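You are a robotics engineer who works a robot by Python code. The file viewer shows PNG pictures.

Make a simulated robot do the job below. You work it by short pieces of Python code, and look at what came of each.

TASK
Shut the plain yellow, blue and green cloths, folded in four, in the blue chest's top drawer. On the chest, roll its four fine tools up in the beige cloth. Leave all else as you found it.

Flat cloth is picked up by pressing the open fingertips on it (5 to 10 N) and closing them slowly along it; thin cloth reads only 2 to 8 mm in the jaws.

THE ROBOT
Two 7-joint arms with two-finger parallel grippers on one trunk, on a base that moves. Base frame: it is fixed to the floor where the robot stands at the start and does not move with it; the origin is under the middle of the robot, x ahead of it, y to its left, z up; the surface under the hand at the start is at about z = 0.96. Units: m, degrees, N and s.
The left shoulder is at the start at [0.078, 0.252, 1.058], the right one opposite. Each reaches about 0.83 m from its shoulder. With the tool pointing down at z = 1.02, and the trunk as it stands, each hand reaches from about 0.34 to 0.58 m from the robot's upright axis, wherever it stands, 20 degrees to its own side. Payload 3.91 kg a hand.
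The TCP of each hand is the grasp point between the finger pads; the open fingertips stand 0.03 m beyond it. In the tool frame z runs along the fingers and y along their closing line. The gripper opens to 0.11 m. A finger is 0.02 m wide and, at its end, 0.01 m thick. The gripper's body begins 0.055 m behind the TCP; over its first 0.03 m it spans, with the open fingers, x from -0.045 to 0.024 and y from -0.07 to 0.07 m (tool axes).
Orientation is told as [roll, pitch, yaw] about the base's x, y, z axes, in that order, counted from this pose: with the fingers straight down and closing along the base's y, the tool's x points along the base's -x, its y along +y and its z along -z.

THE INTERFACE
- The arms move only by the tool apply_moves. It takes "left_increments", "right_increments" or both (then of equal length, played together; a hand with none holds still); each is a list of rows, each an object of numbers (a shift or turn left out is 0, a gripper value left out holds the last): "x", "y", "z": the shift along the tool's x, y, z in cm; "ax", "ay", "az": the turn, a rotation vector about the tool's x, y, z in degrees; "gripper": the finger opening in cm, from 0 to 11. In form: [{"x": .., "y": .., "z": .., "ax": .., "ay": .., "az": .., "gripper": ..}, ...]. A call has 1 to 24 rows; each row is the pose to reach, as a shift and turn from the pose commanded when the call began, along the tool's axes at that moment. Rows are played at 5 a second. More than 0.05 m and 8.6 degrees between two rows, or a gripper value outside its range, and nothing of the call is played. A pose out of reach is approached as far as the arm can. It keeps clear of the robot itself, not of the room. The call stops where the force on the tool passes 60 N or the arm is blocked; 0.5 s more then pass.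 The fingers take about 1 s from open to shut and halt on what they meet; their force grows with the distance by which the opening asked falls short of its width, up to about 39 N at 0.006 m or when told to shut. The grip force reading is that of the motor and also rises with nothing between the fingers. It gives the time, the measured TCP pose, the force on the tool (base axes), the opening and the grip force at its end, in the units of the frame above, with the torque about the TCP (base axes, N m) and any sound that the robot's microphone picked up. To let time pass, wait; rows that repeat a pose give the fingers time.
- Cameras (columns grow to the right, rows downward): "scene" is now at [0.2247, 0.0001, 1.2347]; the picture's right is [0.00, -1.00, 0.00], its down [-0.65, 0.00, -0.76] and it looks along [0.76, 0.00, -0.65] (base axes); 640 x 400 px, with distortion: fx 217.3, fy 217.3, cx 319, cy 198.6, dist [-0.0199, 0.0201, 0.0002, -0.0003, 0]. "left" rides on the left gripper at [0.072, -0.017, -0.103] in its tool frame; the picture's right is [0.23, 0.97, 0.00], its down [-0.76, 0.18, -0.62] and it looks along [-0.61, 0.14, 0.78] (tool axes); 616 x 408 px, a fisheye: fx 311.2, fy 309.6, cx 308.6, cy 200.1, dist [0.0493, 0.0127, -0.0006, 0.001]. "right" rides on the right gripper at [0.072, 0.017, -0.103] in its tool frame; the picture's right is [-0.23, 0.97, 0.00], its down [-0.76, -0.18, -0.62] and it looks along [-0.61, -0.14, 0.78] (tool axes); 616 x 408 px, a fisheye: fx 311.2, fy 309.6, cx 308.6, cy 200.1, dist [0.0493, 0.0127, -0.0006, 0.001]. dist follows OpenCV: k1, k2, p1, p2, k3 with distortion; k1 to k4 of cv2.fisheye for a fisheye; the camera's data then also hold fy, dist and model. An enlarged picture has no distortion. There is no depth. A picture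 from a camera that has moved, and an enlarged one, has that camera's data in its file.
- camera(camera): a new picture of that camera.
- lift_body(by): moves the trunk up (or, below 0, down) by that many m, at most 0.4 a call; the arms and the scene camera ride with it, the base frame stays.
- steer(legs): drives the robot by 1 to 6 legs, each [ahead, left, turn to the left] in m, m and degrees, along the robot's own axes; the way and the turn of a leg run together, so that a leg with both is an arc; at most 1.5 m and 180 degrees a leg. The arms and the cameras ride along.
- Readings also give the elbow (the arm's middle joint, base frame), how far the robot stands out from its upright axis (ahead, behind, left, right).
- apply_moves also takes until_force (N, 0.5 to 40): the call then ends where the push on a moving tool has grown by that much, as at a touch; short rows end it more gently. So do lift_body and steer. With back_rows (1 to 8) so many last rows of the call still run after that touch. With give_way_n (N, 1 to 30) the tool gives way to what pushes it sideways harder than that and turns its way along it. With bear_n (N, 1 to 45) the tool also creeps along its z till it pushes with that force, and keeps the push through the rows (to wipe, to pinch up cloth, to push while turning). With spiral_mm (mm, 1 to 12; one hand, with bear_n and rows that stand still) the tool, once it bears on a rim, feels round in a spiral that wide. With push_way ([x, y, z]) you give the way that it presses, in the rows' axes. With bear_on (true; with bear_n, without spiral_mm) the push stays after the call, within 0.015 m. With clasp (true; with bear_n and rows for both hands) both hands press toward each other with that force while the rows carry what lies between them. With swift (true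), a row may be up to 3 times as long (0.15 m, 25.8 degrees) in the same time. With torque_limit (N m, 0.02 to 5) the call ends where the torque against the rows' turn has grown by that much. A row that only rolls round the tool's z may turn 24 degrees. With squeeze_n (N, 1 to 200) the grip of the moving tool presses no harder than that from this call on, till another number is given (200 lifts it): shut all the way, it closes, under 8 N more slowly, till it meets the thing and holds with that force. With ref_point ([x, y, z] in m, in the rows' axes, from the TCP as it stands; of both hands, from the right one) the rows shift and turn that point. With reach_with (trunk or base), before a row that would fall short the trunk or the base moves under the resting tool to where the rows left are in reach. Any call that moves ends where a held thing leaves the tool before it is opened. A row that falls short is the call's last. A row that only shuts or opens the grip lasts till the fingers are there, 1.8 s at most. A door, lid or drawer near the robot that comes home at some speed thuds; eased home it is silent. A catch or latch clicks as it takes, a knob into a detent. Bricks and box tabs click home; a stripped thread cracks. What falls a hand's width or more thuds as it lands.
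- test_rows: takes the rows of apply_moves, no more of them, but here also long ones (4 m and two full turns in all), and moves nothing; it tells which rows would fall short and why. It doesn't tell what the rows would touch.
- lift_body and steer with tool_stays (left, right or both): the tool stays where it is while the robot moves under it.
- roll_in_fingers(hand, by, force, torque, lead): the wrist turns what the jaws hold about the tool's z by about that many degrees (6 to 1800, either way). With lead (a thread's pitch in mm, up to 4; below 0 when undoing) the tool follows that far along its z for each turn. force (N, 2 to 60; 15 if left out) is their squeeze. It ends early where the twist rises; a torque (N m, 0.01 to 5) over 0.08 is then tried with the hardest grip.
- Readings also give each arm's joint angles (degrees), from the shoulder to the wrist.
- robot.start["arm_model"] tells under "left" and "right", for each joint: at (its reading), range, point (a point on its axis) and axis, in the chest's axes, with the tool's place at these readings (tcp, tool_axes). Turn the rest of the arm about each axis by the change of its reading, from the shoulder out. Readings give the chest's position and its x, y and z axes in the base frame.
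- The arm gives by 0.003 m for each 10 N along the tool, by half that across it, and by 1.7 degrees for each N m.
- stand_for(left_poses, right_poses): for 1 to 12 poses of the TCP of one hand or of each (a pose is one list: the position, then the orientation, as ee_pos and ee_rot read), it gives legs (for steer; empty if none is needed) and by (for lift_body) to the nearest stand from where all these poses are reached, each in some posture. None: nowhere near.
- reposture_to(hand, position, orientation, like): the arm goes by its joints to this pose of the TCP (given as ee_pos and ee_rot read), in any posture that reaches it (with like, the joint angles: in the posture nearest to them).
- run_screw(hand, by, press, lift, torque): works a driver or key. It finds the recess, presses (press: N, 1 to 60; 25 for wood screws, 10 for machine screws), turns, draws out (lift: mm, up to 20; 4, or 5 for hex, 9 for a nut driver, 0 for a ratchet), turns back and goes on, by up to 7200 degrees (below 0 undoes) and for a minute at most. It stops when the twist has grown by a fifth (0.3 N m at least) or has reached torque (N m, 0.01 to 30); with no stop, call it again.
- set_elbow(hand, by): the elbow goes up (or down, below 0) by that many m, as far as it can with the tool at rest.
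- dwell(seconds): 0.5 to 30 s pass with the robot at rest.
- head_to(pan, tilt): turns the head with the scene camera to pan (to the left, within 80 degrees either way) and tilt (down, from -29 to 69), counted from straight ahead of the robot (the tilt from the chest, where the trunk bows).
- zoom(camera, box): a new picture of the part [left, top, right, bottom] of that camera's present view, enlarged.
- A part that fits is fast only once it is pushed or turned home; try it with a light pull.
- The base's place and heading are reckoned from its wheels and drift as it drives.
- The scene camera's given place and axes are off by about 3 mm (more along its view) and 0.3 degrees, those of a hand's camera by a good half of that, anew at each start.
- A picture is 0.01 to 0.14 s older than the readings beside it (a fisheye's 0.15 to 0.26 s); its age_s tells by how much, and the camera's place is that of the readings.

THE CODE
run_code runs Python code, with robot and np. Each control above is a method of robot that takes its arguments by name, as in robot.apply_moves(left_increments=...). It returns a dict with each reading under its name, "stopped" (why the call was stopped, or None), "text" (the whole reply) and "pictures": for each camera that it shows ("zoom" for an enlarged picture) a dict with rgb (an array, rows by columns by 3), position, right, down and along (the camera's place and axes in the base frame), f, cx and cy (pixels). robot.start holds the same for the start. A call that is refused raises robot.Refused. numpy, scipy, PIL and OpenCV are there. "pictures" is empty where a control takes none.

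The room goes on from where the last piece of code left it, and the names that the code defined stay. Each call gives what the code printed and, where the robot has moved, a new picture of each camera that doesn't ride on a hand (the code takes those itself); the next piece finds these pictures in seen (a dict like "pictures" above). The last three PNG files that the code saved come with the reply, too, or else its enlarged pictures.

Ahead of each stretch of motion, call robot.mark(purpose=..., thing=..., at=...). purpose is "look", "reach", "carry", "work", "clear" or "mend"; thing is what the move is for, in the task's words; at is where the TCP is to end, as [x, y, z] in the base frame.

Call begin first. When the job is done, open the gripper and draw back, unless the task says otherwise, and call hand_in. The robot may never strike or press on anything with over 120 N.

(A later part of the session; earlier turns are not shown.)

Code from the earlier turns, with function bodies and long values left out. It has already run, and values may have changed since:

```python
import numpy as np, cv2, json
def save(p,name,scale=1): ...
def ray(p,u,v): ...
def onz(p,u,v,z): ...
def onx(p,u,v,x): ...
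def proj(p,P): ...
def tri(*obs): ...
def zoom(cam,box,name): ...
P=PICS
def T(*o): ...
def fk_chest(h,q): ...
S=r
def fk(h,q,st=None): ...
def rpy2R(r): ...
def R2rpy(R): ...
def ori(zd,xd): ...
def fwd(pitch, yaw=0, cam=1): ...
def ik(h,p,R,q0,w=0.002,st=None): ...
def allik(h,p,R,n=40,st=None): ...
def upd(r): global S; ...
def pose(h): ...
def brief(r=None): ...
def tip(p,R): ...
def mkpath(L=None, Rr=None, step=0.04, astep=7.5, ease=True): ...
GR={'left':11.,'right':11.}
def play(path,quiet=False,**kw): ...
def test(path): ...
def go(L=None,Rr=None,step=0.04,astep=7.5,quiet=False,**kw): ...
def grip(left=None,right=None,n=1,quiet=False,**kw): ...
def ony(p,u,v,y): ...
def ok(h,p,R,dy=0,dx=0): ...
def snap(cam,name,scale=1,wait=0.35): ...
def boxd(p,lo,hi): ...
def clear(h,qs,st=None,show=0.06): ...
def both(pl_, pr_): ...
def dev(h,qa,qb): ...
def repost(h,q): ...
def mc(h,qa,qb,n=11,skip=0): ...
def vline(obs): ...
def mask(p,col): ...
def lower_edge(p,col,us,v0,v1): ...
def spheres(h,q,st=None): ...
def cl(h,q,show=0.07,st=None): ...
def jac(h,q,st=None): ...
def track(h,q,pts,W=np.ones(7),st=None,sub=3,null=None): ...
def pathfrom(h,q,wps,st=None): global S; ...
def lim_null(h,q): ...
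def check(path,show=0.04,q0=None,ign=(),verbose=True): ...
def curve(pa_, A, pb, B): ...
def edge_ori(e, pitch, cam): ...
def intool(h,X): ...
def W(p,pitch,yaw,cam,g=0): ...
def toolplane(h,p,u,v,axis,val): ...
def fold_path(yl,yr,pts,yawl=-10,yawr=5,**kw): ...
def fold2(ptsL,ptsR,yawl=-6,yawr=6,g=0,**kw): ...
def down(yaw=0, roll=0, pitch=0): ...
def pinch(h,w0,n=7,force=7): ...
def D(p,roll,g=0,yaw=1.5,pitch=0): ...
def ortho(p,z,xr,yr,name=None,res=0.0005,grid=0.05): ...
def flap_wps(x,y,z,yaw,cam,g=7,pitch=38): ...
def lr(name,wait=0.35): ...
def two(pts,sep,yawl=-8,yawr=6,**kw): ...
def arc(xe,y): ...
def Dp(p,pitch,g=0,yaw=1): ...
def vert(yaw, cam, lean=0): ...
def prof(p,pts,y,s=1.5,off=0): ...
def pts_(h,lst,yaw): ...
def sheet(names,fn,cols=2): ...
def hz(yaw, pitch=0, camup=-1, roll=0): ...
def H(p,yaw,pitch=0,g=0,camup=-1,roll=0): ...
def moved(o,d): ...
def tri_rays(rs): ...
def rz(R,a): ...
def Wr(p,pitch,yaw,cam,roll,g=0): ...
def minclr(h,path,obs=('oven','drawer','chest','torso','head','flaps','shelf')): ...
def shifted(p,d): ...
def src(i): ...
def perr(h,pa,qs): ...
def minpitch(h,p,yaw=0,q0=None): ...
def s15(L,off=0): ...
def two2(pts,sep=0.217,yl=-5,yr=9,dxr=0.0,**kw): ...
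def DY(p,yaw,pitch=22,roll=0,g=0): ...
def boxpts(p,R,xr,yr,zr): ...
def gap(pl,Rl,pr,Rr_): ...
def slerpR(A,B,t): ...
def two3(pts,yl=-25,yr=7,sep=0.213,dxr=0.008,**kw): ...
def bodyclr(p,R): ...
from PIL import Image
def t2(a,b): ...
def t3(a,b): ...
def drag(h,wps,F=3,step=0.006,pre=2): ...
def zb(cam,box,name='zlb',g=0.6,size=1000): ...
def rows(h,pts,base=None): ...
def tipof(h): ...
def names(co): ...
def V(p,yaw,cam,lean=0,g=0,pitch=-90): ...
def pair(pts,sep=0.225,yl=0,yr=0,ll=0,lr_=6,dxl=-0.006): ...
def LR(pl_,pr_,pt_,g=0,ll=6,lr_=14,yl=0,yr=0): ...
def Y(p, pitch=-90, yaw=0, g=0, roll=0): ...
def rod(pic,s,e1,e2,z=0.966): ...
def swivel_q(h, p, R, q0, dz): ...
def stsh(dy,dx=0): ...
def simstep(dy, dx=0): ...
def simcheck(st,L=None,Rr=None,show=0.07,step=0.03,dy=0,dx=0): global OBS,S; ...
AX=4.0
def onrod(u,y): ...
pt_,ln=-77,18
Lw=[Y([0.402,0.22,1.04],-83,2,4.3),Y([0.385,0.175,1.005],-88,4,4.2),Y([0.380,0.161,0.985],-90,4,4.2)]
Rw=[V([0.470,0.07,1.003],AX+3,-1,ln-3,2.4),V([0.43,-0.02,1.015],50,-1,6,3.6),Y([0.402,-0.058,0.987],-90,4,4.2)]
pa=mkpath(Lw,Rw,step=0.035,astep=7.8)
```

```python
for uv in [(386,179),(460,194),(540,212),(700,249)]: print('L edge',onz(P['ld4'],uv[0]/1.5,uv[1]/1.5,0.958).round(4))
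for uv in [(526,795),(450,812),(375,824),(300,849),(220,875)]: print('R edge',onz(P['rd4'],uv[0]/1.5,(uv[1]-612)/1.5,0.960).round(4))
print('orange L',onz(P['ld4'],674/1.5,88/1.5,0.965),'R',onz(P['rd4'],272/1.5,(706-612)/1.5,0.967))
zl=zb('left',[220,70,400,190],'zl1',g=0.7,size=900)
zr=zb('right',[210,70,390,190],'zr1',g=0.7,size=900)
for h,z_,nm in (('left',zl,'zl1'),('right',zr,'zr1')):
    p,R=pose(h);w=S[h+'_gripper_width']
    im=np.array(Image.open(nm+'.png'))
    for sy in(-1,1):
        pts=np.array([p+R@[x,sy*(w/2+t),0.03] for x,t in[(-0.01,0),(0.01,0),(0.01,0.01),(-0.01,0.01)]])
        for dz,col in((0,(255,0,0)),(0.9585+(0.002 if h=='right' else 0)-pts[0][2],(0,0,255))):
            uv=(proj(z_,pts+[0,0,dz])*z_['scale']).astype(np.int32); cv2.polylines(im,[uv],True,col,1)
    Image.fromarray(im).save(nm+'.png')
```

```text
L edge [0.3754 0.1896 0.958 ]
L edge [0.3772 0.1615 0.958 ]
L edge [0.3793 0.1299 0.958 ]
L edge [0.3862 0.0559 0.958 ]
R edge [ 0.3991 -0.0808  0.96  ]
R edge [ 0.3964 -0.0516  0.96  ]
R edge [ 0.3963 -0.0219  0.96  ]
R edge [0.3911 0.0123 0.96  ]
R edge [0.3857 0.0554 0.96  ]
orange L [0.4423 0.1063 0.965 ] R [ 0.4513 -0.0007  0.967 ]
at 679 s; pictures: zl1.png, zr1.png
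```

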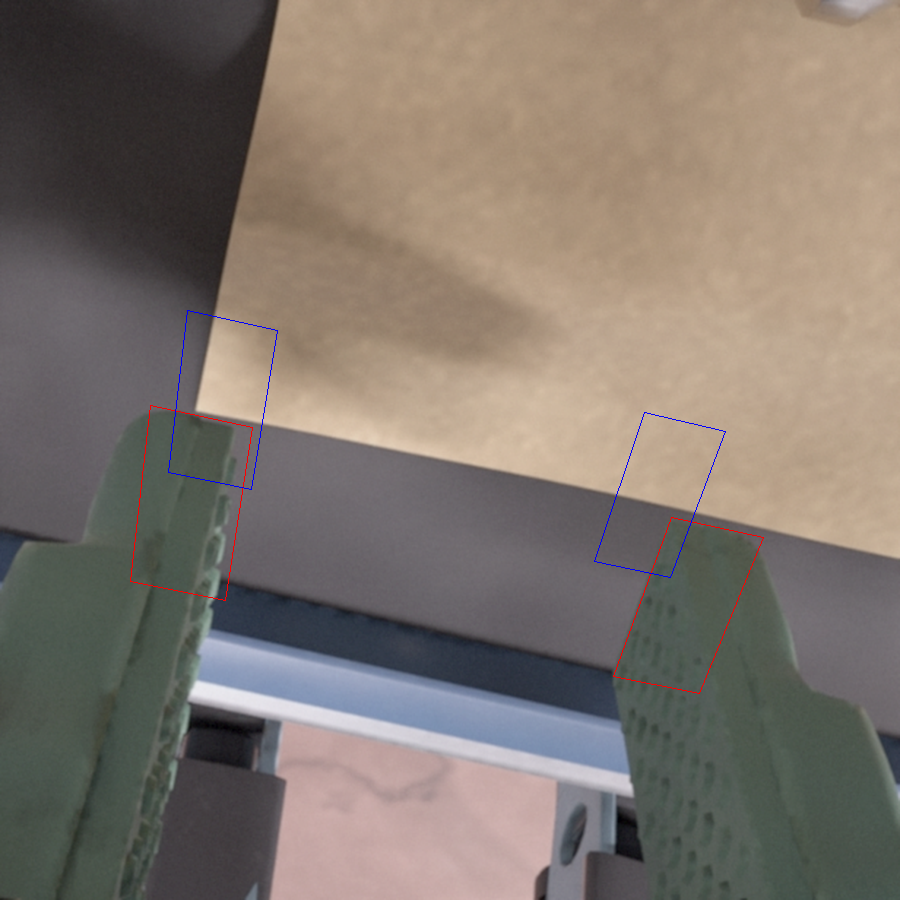

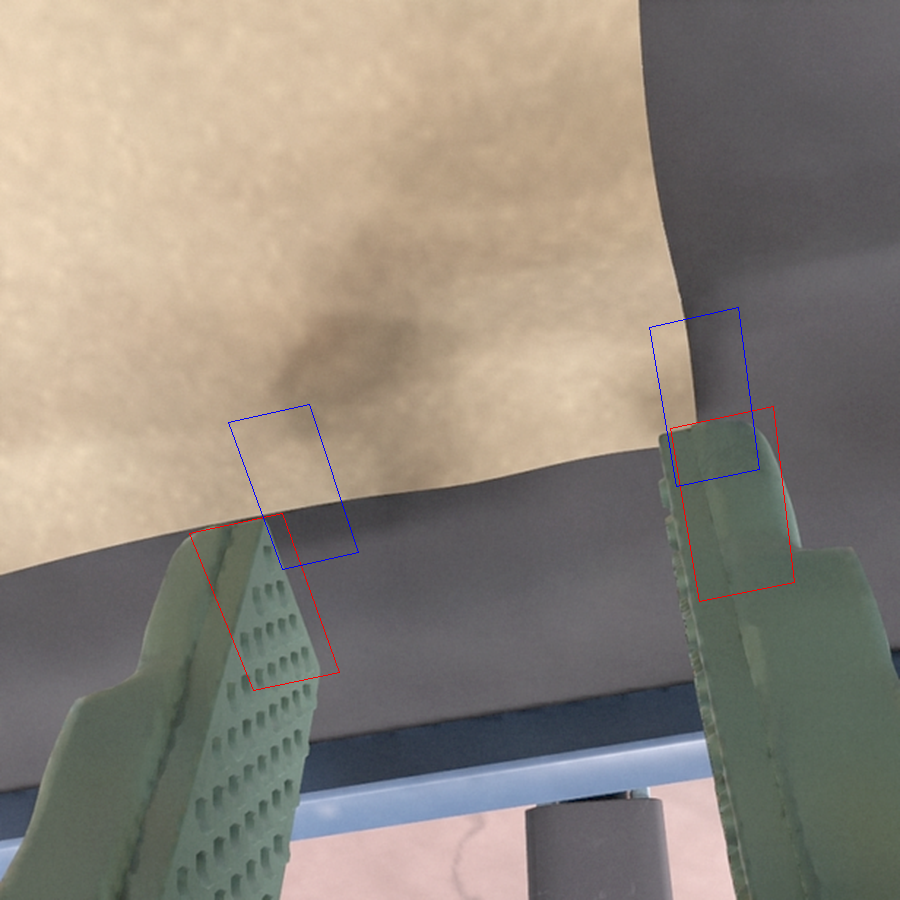

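```python
def pinch2(w0,n=8,force=6,frac=0.85,hands=('left','right'),pre=3):
    a={}
    for h in hands:
        p,R=pose(h); sgn=-1 if h=='left' else 1
        ydir=R[:,1]*np.sign(R[1,1])*sgn     # inward along the closing line
        pts=[(p,R,w0[h])]*pre+[(p+ydir*frac*(w0[h]-g)/200,R,g) for g in np.linspace(w0[h],0,n+1)[1:]]
        a[h+'_increments']=rows(h,pts)
    R=pose(hands[0])[1]
    r=upd(robot.apply_moves(**a,bear_n=force,push_way=[float(v) for v in R.T@np.array([0,0,-1.])]))
    for h in hands: GR[h]=0
    brief(); return r
Lw=[Y([0.381,0.158,0.9595],-90,4,4.3)]; Rw=[Y([0.402,-0.055,0.9622],-90,4,4.3)]
robot.mark(purpose='reach',thing='beige cloth',at=list(Rw[-1][0]))
go(Lw,Rw,step=0.011)
robot.mark(purpose='work',thing='beige cloth',at=list(Rw[-1][0]+[0,0.018,0]))
pinch2({'left':4.3,'right':4.3})
lr('d5')
z1=zb('scene',[255,185,385,250],'zs1',g=0.8,size=1000)
```

```text
t 679.7 stopped: None base [-0.0018, 0.0536, 0.2] chest [-0.0149, 0.0552, 1.2609] out [0.5, 0.28, 0.46, 0.46]
  L [0.3819 0.1582 0.9899] tip [0.382  0.1583 0.9599] z [ 0.  0. -1.] x [1.   0.07 0.  ] w 0.0431 gf 0.1 F [0.2, -0.3, -0.3]
     q [103.4, 28.4, -110.7, 111.0, 88.3, -71.6, -94.2] elb [0.3099, 0.441, 1.279]
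  R [ 0.4022 -0.0552  0.992 ] tip [ 0.4022 -0.0551  0.962 ] z [ 0.  0. -1.] x [1.   0.07 0.  ] w 0.0428 gf 0.1 F [0.8, 0.4, 0.5]
     q [81.5, 31.6, -83.6, 107.4, 76.3, -91.8, -109.0] elb [0.2941, -0.345, 1.178]
  ! left joints allow a turn about the tool's z of: [70.0, -260.0]
  ! right joints allow a turn about the tool's z of: [290.0, -60.0]
  ! stops so far: 1
t 682.3 stopped: None base [-0.0017, 0.0536, 0.2] chest [-0.0156, 0.0552, 1.2609] out [0.5, 0.28, 0.44, 0.45]
  L [0.3829 0.1407 0.9878] tip [0.3831 0.1408 0.9578] z [ 0.01  0.   -1.  ] x [1.   0.07 0.01] w 0.0022 gf 7.7 F [0.2, 1.2, 6.3]
     q [102.5, 25.5, -110.0, 108.9, 88.2, -71.8, -93.2] elb [0.316, 0.4261, 1.275]
  R [ 0.4012 -0.0372  0.9917] tip [ 0.4015 -0.0371  0.9617] z [ 0.01  0.   -1.  ] x [1.   0.06 0.01] w 0.0047 gf 4.7 F [1.0, -1.0, 6.9]
     q [81.4, 28.7, -83.7, 106.2, 75.6, -92.0, -107.1] elb [0.2999, -0.3301, 1.1759]
  ! left joints allow a turn about the tool's z of: [70.0, -260.0]
  ! right joints allow a turn about the tool's z of: [290.0, -60.0]
  ! stops so far: 1
at 682 s; pictures: scene, lrd5.png, zs1.png
```

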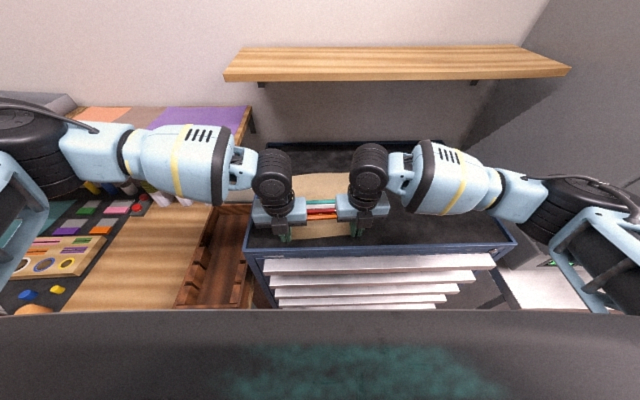

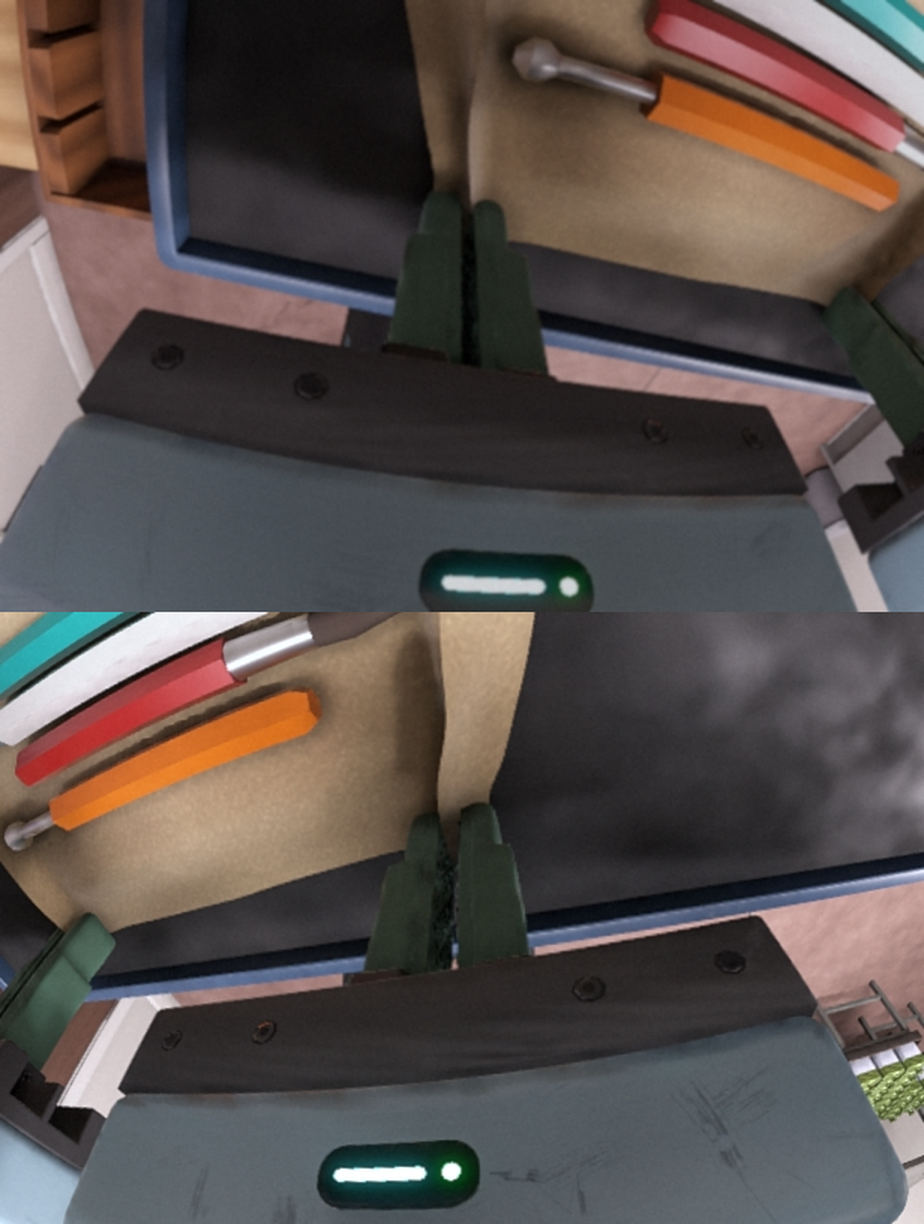

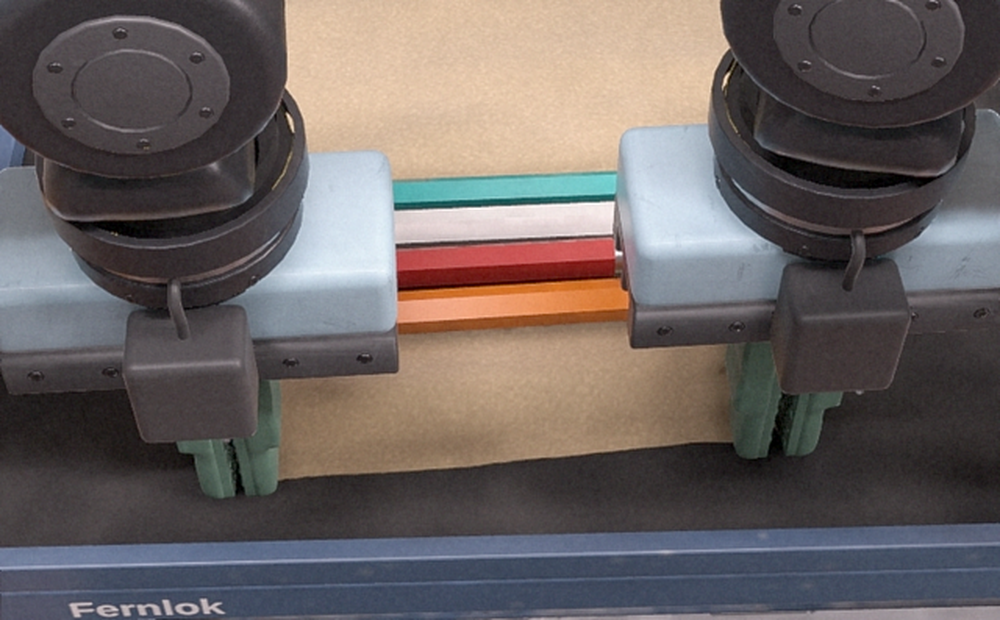

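```python
r=robot.camera(camera='right'); print({k:r[k] for k in r if 'width' in k or 'grasp' in k or k=='time'})
tL,tR=tipof('left'),tipof('right'); print(tL,tR)
ex=np.array([np.cos(np.radians(AX)),np.sin(np.radians(AX)),0])
arc=[(0.001,0.008,-90),(0.012,0.030,-90),(0.042,0.050,-91),(0.075,0.048,-93),(0.097,0.034,-95)]
Lw=[Y(tL+ex*a+[0,0,b],c,4,0) for a,b,c in arc]; Rw=[Y(tR+ex*a+[0,0,b],c,4,0) for a,b,c in arc]
pa=mkpath(Lw,Rw,step=[0.006,0.012,0.015,0.015,0.012]); w_,Q=check(pa,show=0.06); r=test(pa)
print([gap(a[0],a[1],b[0],b[1]) for a,b in zip(pa['left'],pa['right'])])
```

```text
{}
[0.3831 0.1408 0.9578] [ 0.4015 -0.0371  0.9617]
left 12 rows; end q [ 102.   20. -105.   82.  101.  -79. -116.] elbow [0.326 0.396 1.276] err 0.0 min|j6| 72.0 max j4 109.0 {'shelf': (0.056, 'wrist', 11), 'flaps': (0.056, 'wrist', 11)}
right 12 rows; end q [  87.   18.  -81.   76.   83.  -96. -127.] elbow [ 0.326 -0.271  1.204] err 0.0 min|j6| 92.0 max j4 106.0 {'shelf': (0.037, 'wrist', 11), 'flaps': (0.037, 'wrist', 11)}
  hands (0.017, 'body', 'body', 11)
12 rows: every row is in reach
[0.0393, 0.0393, 0.0393, 0.0393, 0.0393, 0.0393, 0.0393, 0.0393, 0.0393, 0.0393, 0.0393, 0.0393]
at 682 s; pictures: scene
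```

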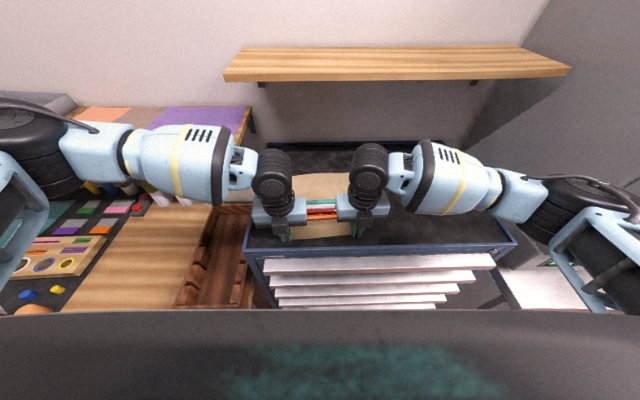

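```python
zl=zb('left',[230,80,390,200],'zl1',g=0.6,size=700)
zr=zb('right',[220,80,380,200],'zr1',g=0.6,size=700)
```

```text
at 682 s; pictures: zl1.png, zr1.png
```

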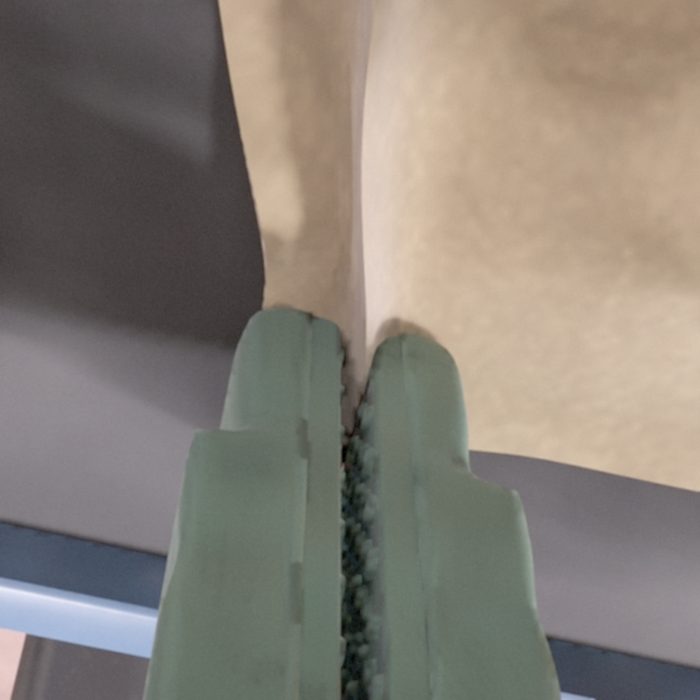

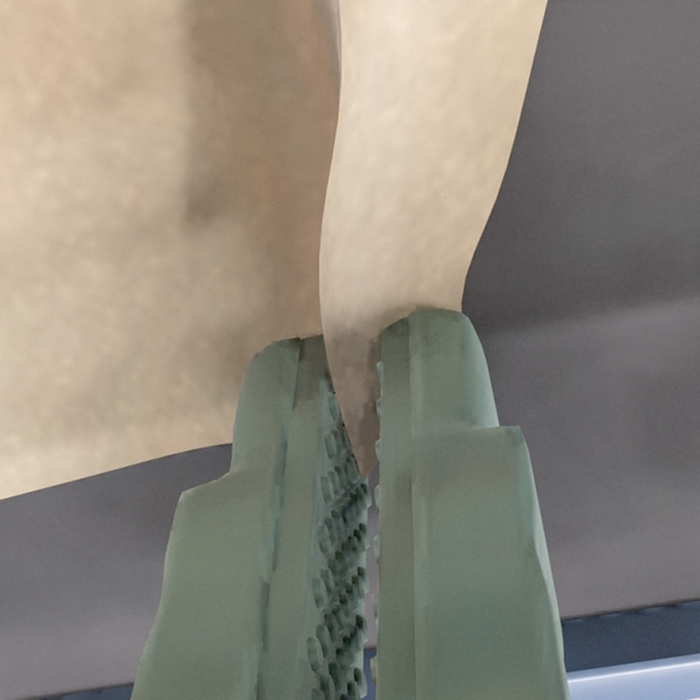

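```python
robot.mark(purpose='work',thing='beige cloth',at=list(Rw[-1][0]))
grip(left=0,right=0,n=1)
if 0.0008<S['left_gripper_width']<0.0035 and 0.0008<S['right_gripper_width']<0.0035:
    pa=mkpath(Lw,Rw,step=[0.006,0.012,0.015,0.015,0.012]); play(pa)
lr('d6')
z1=zb('scene',[255,165,385,250],'zs1',g=0.8,size=1000)
```

```text
t 682.6 stopped: None base [-0.0017, 0.0536, 0.2] chest [-0.0157, 0.0552, 1.2609] out [0.5, 0.28, 0.44, 0.45]
  L [0.3829 0.1406 0.9878] tip [0.3831 0.1407 0.9578] z [ 0.01  0.   -1.  ] x [1.   0.07 0.01] w 0.0022 gf 7.6 F [0.3, 1.3, 6.3]
     q [102.5, 25.5, -110.0, 108.9, 88.2, -71.8, -93.2] elb [0.316, 0.4261, 1.275]
  R [ 0.4012 -0.0372  0.9917] tip [ 0.4015 -0.0371  0.9617] z [ 0.01  0.   -1.  ] x [1.   0.06 0.01] w 0.0047 gf 4.8 F [1.1, -0.8, 6.5]
     q [81.5, 28.7, -83.7, 106.2, 75.6, -92.0, -107.1] elb [0.2999, -0.3301, 1.1759]
  ! left joints allow a turn about the tool's z of: [70.0, -260.0]
  ! right joints allow a turn about the tool's z of: [290.0, -60.0]
  ! stops so far: 1
at 683 s; pictures: scene, lrd6.png, zs1.png
```

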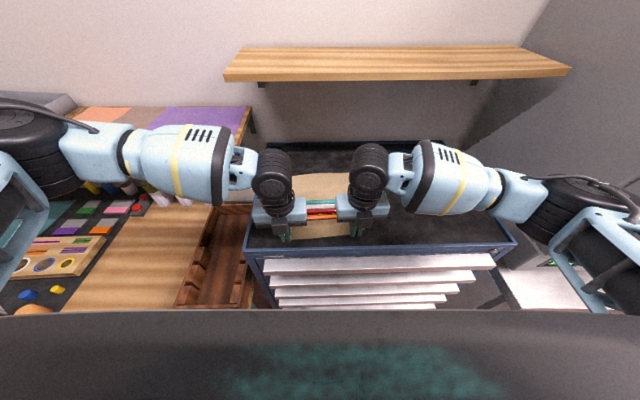

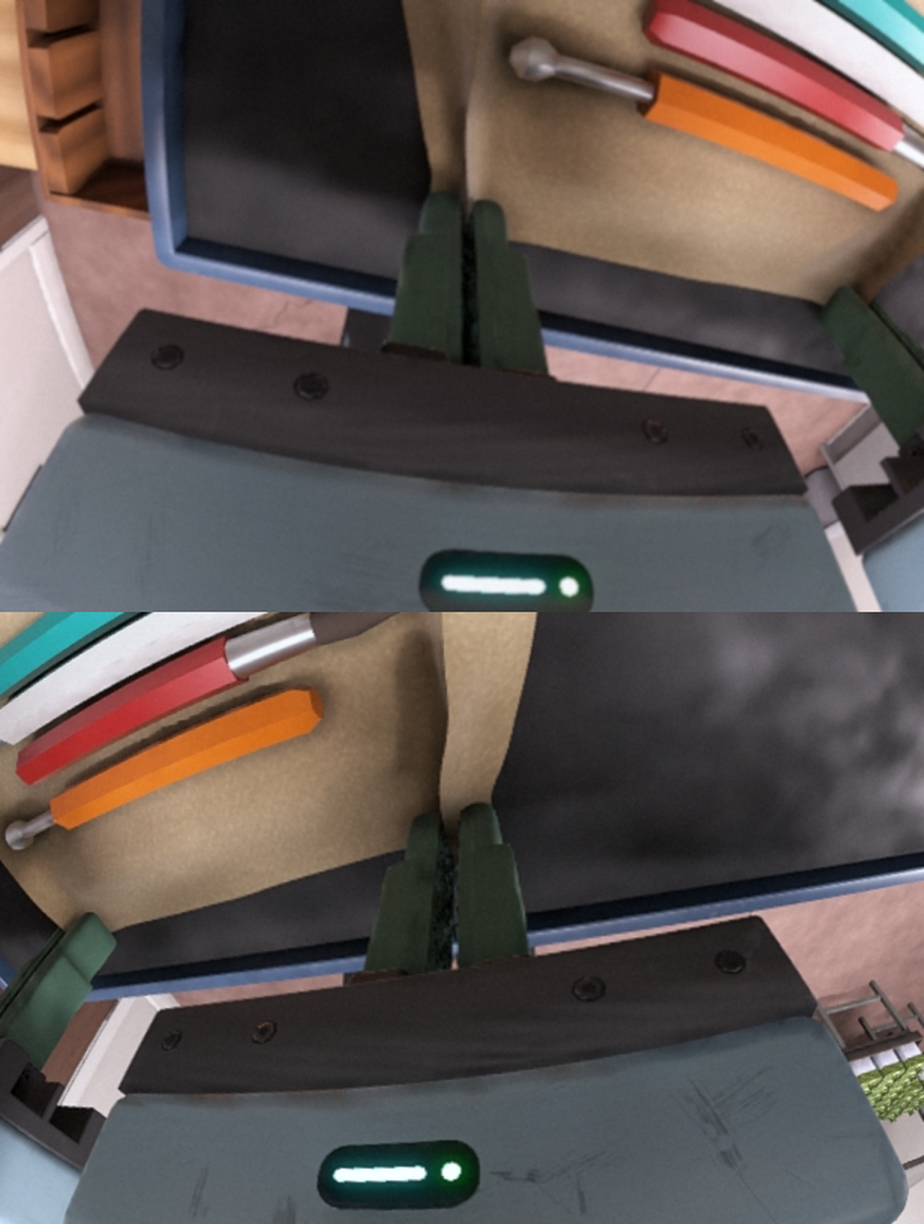

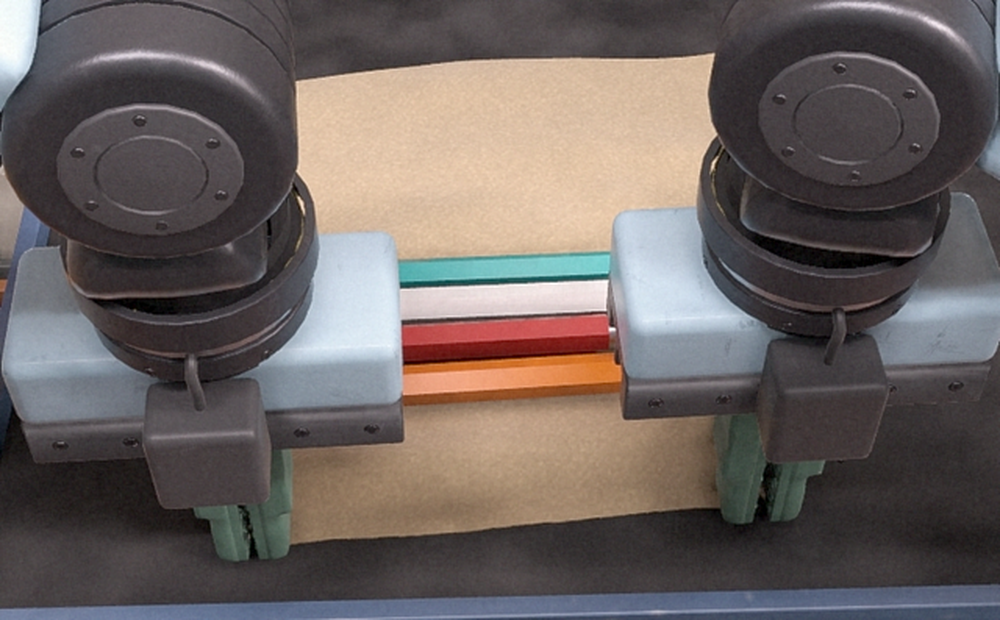

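```python
a={}
for h in('left','right'):
    p,R=pose(h); a[h]=[(p+[0,0,0.0012],R,0),(p+[0,0,0.0025],R,0)]
play(a,squeeze_n=200)
zr=zb('right',[220,80,380,200],'zr1',g=0.6,size=700)
```

```text
t 683.7 stopped: None base [-0.0018, 0.0536, 0.2] chest [-0.015, 0.0551, 1.2608] out [0.5, 0.28, 0.44, 0.45]
  L [0.3824 0.1399 0.9884] tip [0.3825 0.14   0.9584] z [ 0.  0. -1.] x [1.   0.07 0.  ] w 0.0022 gf 7.5 F [0.5, -0.4, -0.4]
     q [102.6, 25.5, -109.9, 109.1, 88.3, -71.8, -93.1] elb [0.3161, 0.425, 1.275]
  R [ 0.4014 -0.0368  0.9921] tip [ 0.4015 -0.0368  0.9621] z [ 0.  0. -1.] x [1.   0.07 0.  ] w 0.0015 gf 38.7 F [0.4, 0.0, 0.2]
     q [81.6, 28.4, -83.8, 106.0, 75.9, -92.4, -107.4] elb [0.301, -0.329, 1.1759]
  ! left joints allow a turn about the tool's z of: [70.0, -260.0]
  ! right joints allow a turn about the tool's z of: [290.0, -60.0]
  ! stops so far: 1
at 684 s; pictures: scene, zr1.png
```

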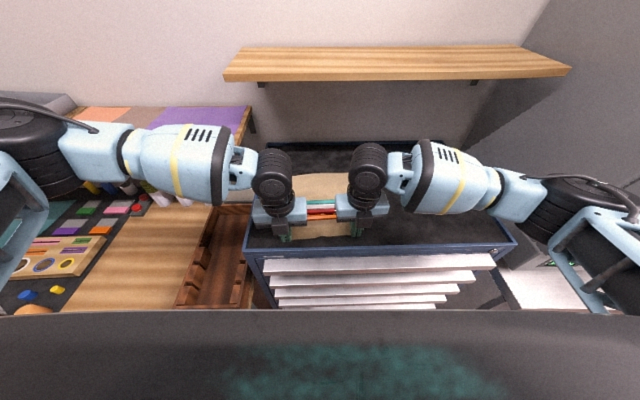

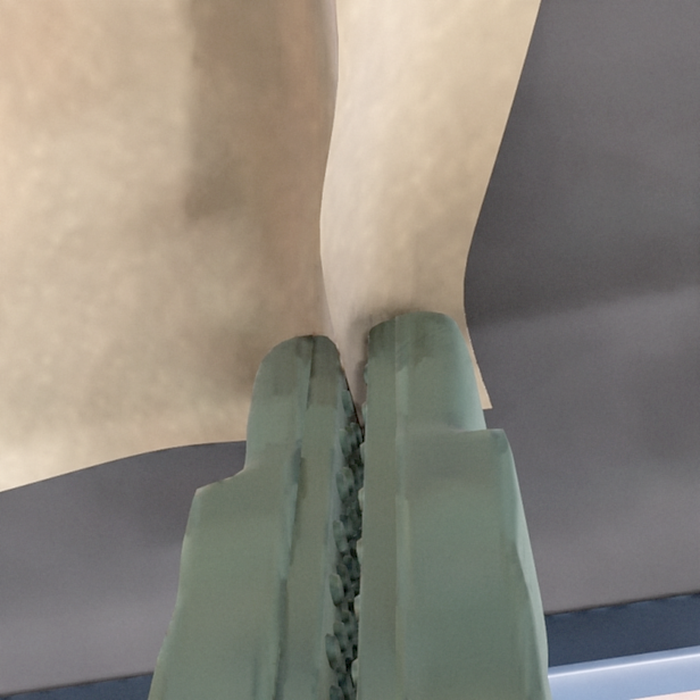

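```python
robot.mark(purpose='work',thing='beige cloth',at=list(Rw[-1][0]))
pa=mkpath(Lw,Rw,step=[0.006,0.012,0.015,0.015,0.012]); play(pa)
lr('d7')
z1=zb('scene',[255,165,385,250],'zs1',g=0.8,size=1000)
```

```text
t 686.6 stopped: None base [-0.0018, 0.0536, 0.2] chest [-0.0156, 0.0552, 1.2613] out [0.61, 0.28, 0.42, 0.4]
  L [0.4825 0.1481 1.0203] tip [0.4798 0.1478 0.9904] z [-0.09 -0.01 -1.  ] x [ 0.99  0.07 -0.09] w 0.0022 gf 7.3 F [0.4, -0.2, -0.5]
     q [101.4, 20.5, -104.6, 82.1, 100.5, -79.5, -116.3] elb [0.325, 0.397, 1.2731]
  R [ 0.5004 -0.0301  1.0247] tip [ 0.4978 -0.0303  0.9948] z [-0.09 -0.01 -1.  ] x [ 0.99  0.07 -0.09] w 0.0015 gf 38.8 F [0.3, 0.8, 0.0]
     q [86.5, 18.0, -80.5, 76.3, 82.4, -96.4, -126.6] elb [0.325, -0.271, 1.2021]
  ! left joints allow a turn about the tool's z of: [50.0, -300.0]
  ! right joints allow a turn about the tool's z of: [300.0, -40.0]
  ! stops so far: 1
at 687 s; pictures: scene, lrd7.png, zs1.png
```

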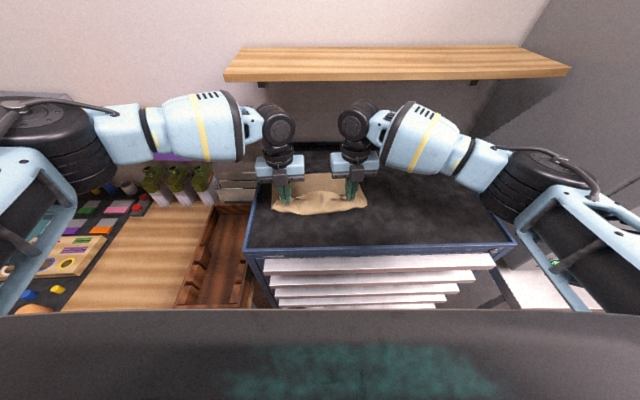

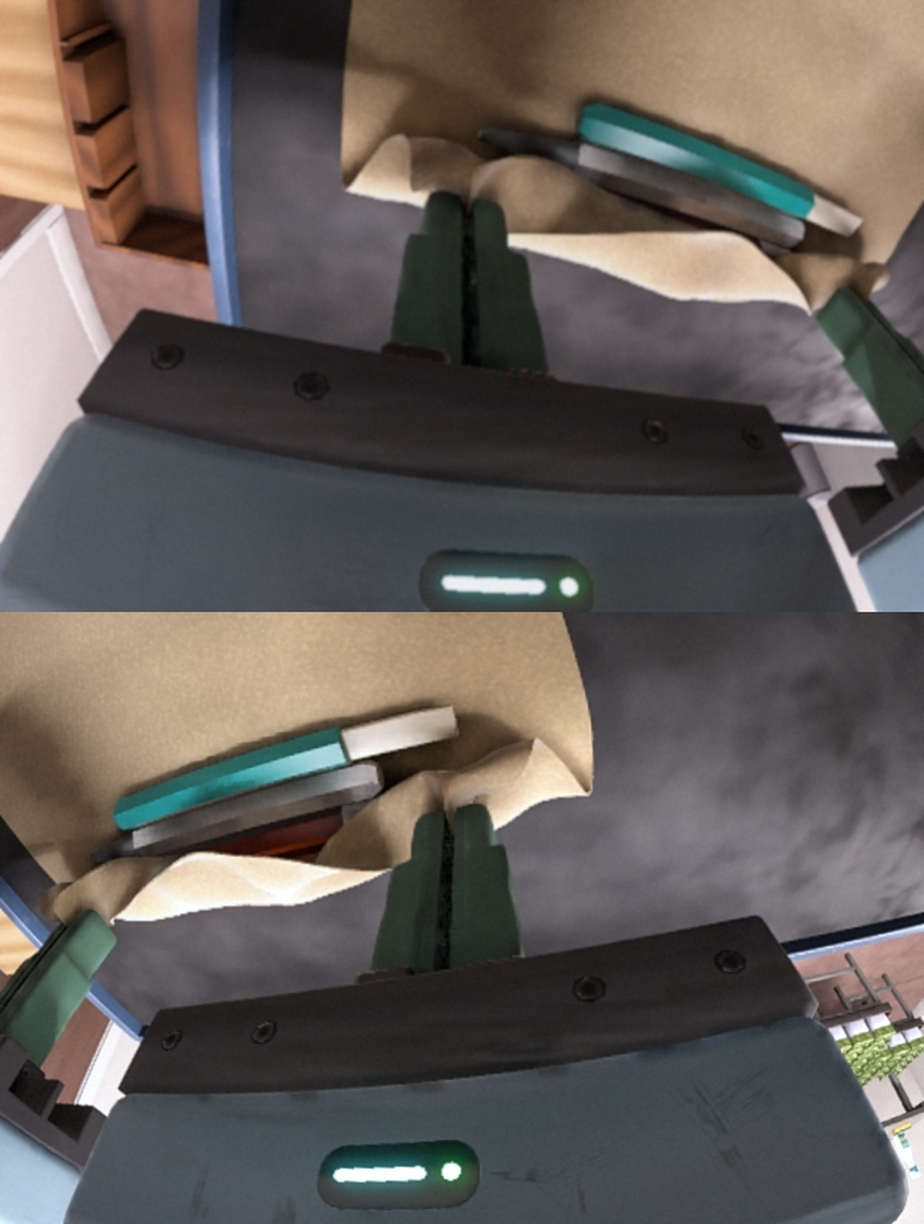

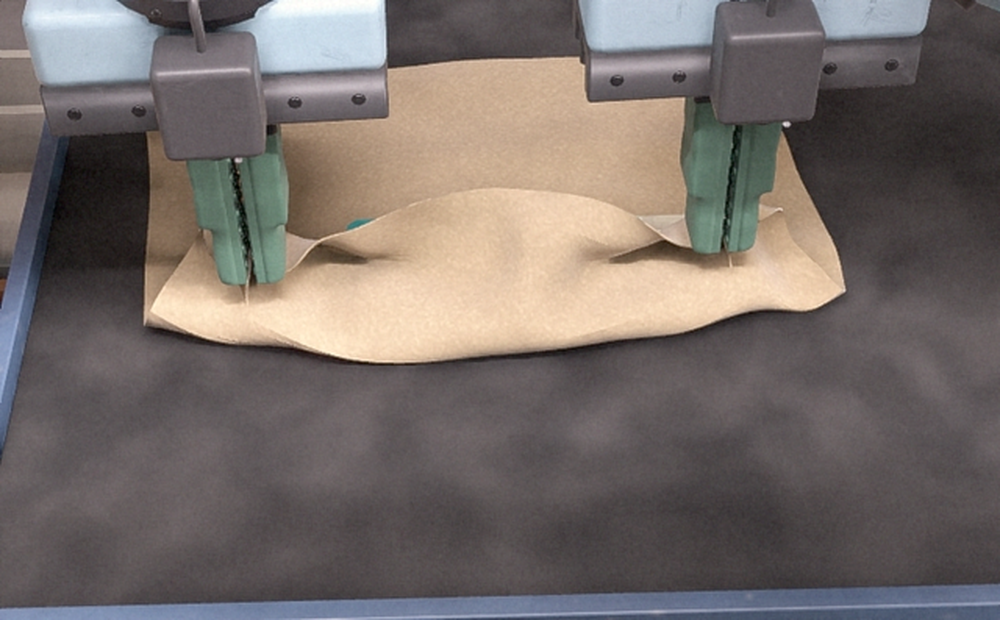

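```python
print('teal (L)',onz(P['ld7'],590/1.5,120/1.5,0.965).round(4),onz(P['ld7'],812/1.5,203/1.5,0.965).round(4))
print('teal (R)',onz(P['rd7'],120/1.5,(812-612)/1.5,0.967).round(4),onz(P['rd7'],342/1.5,(747-612)/1.5,0.967).round(4))
print('teal blade',T(('ld7',858,225,1.5),('rd7',456,722-612,1.5)))
print('white end',T(('ld7',800,234,1.5),('rd7',378,778-612,1.5)))
s_=P['zs1']['scale']
print('fold',[onz(P['zs1'],u/s_,v/s_,0.962).round(3).tolist() for u,v in[(150,324),(260,344),(400,362),(560,348),(700,325),(843,293)]])
print('edge mid',T(('zs1',500,188,s_),('rd7',195,853-612,1.5)),T(('zs1',500,188,s_),('ld7',735,232,1.5)))
zl=zb('left',[210,40,616,230],'zl1',g=0.6,size=1000)
zr=zb('right',[20,40,420,230],'zr1',g=0.6,size=1000)
```

```text
teal (L) [0.5185 0.1151 0.965 ] [0.5253 0.0063 0.965 ]
teal (R) [0.5224 0.1145 0.967 ] [0.5247 0.0081 0.967 ]
teal blade (array([ 0.5255, -0.0326,  0.9623]), [0.0009, 0.0009])
white end (array([ 0.5094, -0.0007,  0.9646]), [0.0004, 0.0004])
fold [[0.479, 0.19, 0.962], [0.47, 0.146, 0.962], [0.461, 0.092, 0.962], [0.468, 0.03, 0.962], [0.48, -0.024, 0.962], [0.496, -0.082, 0.962]]
edge mid (array([0.5146, 0.0553, 1.004 ]), [0.0019, 0.0019]) (array([0.5137, 0.0575, 0.9983]), [0.0051, 0.0051])
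at 687 s; pictures: zl1.png, zr1.png
```

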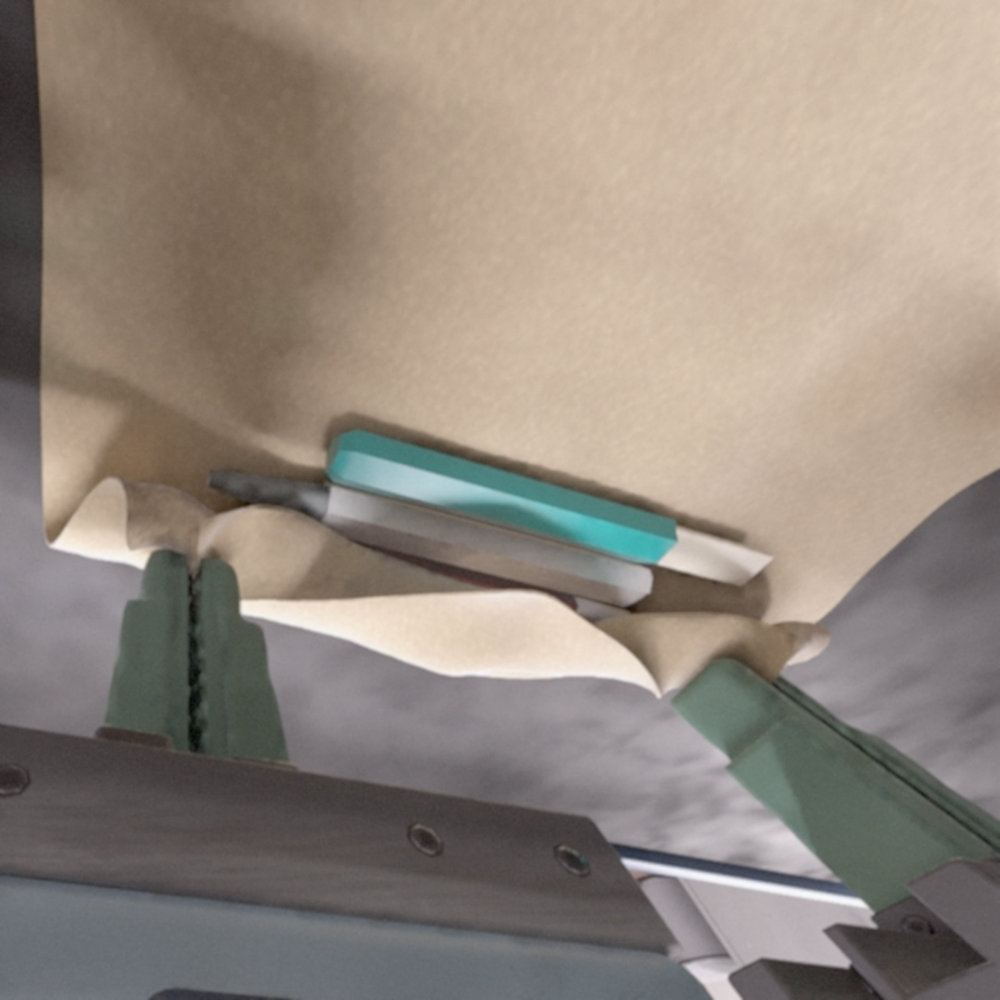

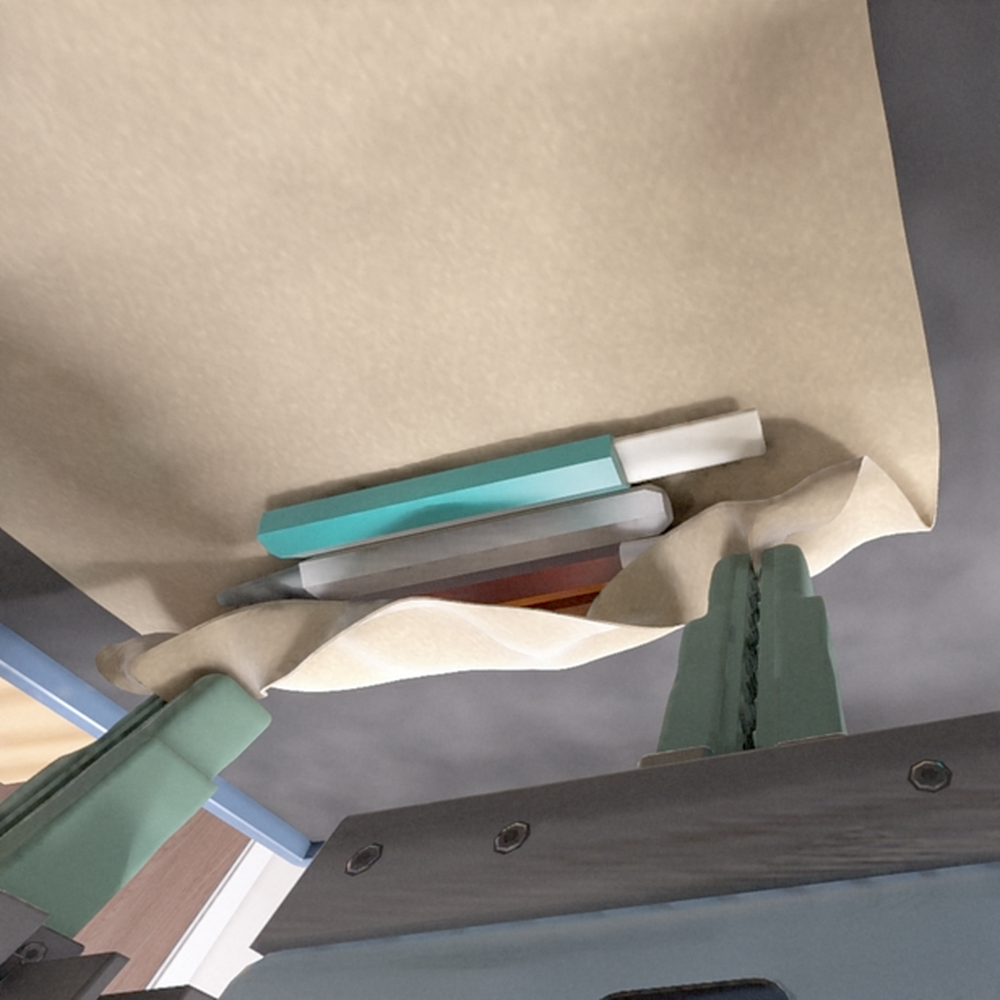

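```python
ey=np.array([-ex[1],ex[0],0])
def AP(a,b,c,g,out=0): return (Y(tL+ex*a+ey*out+[0,0,b],c,4,g),Y(tR+ex*a-ey*out+[0,0,b],c,4,g))
seq=[AP(0.107,0.025,-94,0),AP(0.116,0.0175,-93,0)]
pa=mkpath([s[0] for s in seq],[s[1] for s in seq],step=0.007); w_,Q=check(pa,show=0.06); r=test(pa)
robot.mark(purpose='work',thing='beige cloth',at=list(seq[-1][1][0]))
if w_>0.012:
    play(pa,quiet=True)
    seq=[AP(0.116,0.0175,-93,1.2,0.005),AP(0.120,0.0175,-92,3.6,0.018)]
    pa=mkpath([s[0] for s in seq],[s[1] for s in seq],step=[0.003,0.005],ease=False)
    robot.mark(purpose='clear',thing='beige cloth',at=list(seq[-1][1][0]))
    play(pa)
lr('d8')
z1=zb('scene',[255,165,385,250],'zs1',g=0.8,size=1000)
```

```text
left 5 rows; end q [ 100.   19. -105.   78.   98.  -78. -118.] elbow [0.328 0.388 1.265] err 0.0 min|j6| 78.0 max j4 82.0 {'shelf': (0.053, 'wrist', 4), 'flaps': (0.053, 'wrist', 4)}
right 5 rows; end q [  86.   16.  -81.   72.   80.  -93. -129.] elbow [ 0.327 -0.261  1.197] err 0.0 min|j6| 93.0 max j4 76.0 {'shelf': (0.036, 'wrist', 4), 'flaps': (0.036, 'wrist', 4)}
  hands (0.017, 'body', 'body', 4)
5 rows: every row is in reach
t 690.0 stopped: None base [-0.0018, 0.0536, 0.2] chest [-0.0152, 0.0552, 1.261] out [0.63, 0.28, 0.42, 0.4]
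  L [0.503  0.1676 1.0049] tip [0.5019 0.1675 0.9749] z [-0.04 -0.   -1.  ] x [ 1.    0.07 -0.04] w 0.0363 gf 0.0 F [0.3, -0.4, -0.4]
     q [100.9, 21.5, -106.4, 80.2, 97.8, -76.7, -119.3] elb [0.324, 0.403, 1.268]
  R [ 0.5229 -0.0466  1.0089] tip [ 0.522  -0.0468  0.9789] z [-0.03 -0.01 -1.  ] x [ 1.    0.07 -0.03] w 0.0357 gf 0.2 F [0.2, 0.6, -0.1]
     q [85.7, 18.8, -81.0, 73.6, 79.1, -93.0, -130.0] elb [0.3239, -0.276, 1.1961]
  ! left joints allow a turn about the tool's z of: [50.0, -300.0]
  ! right joints allow a turn about the tool's z of: [310.0, -40.0]
  ! stops so far: 1
at 691 s; pictures: scene, lrd8.png, zs1.png
```

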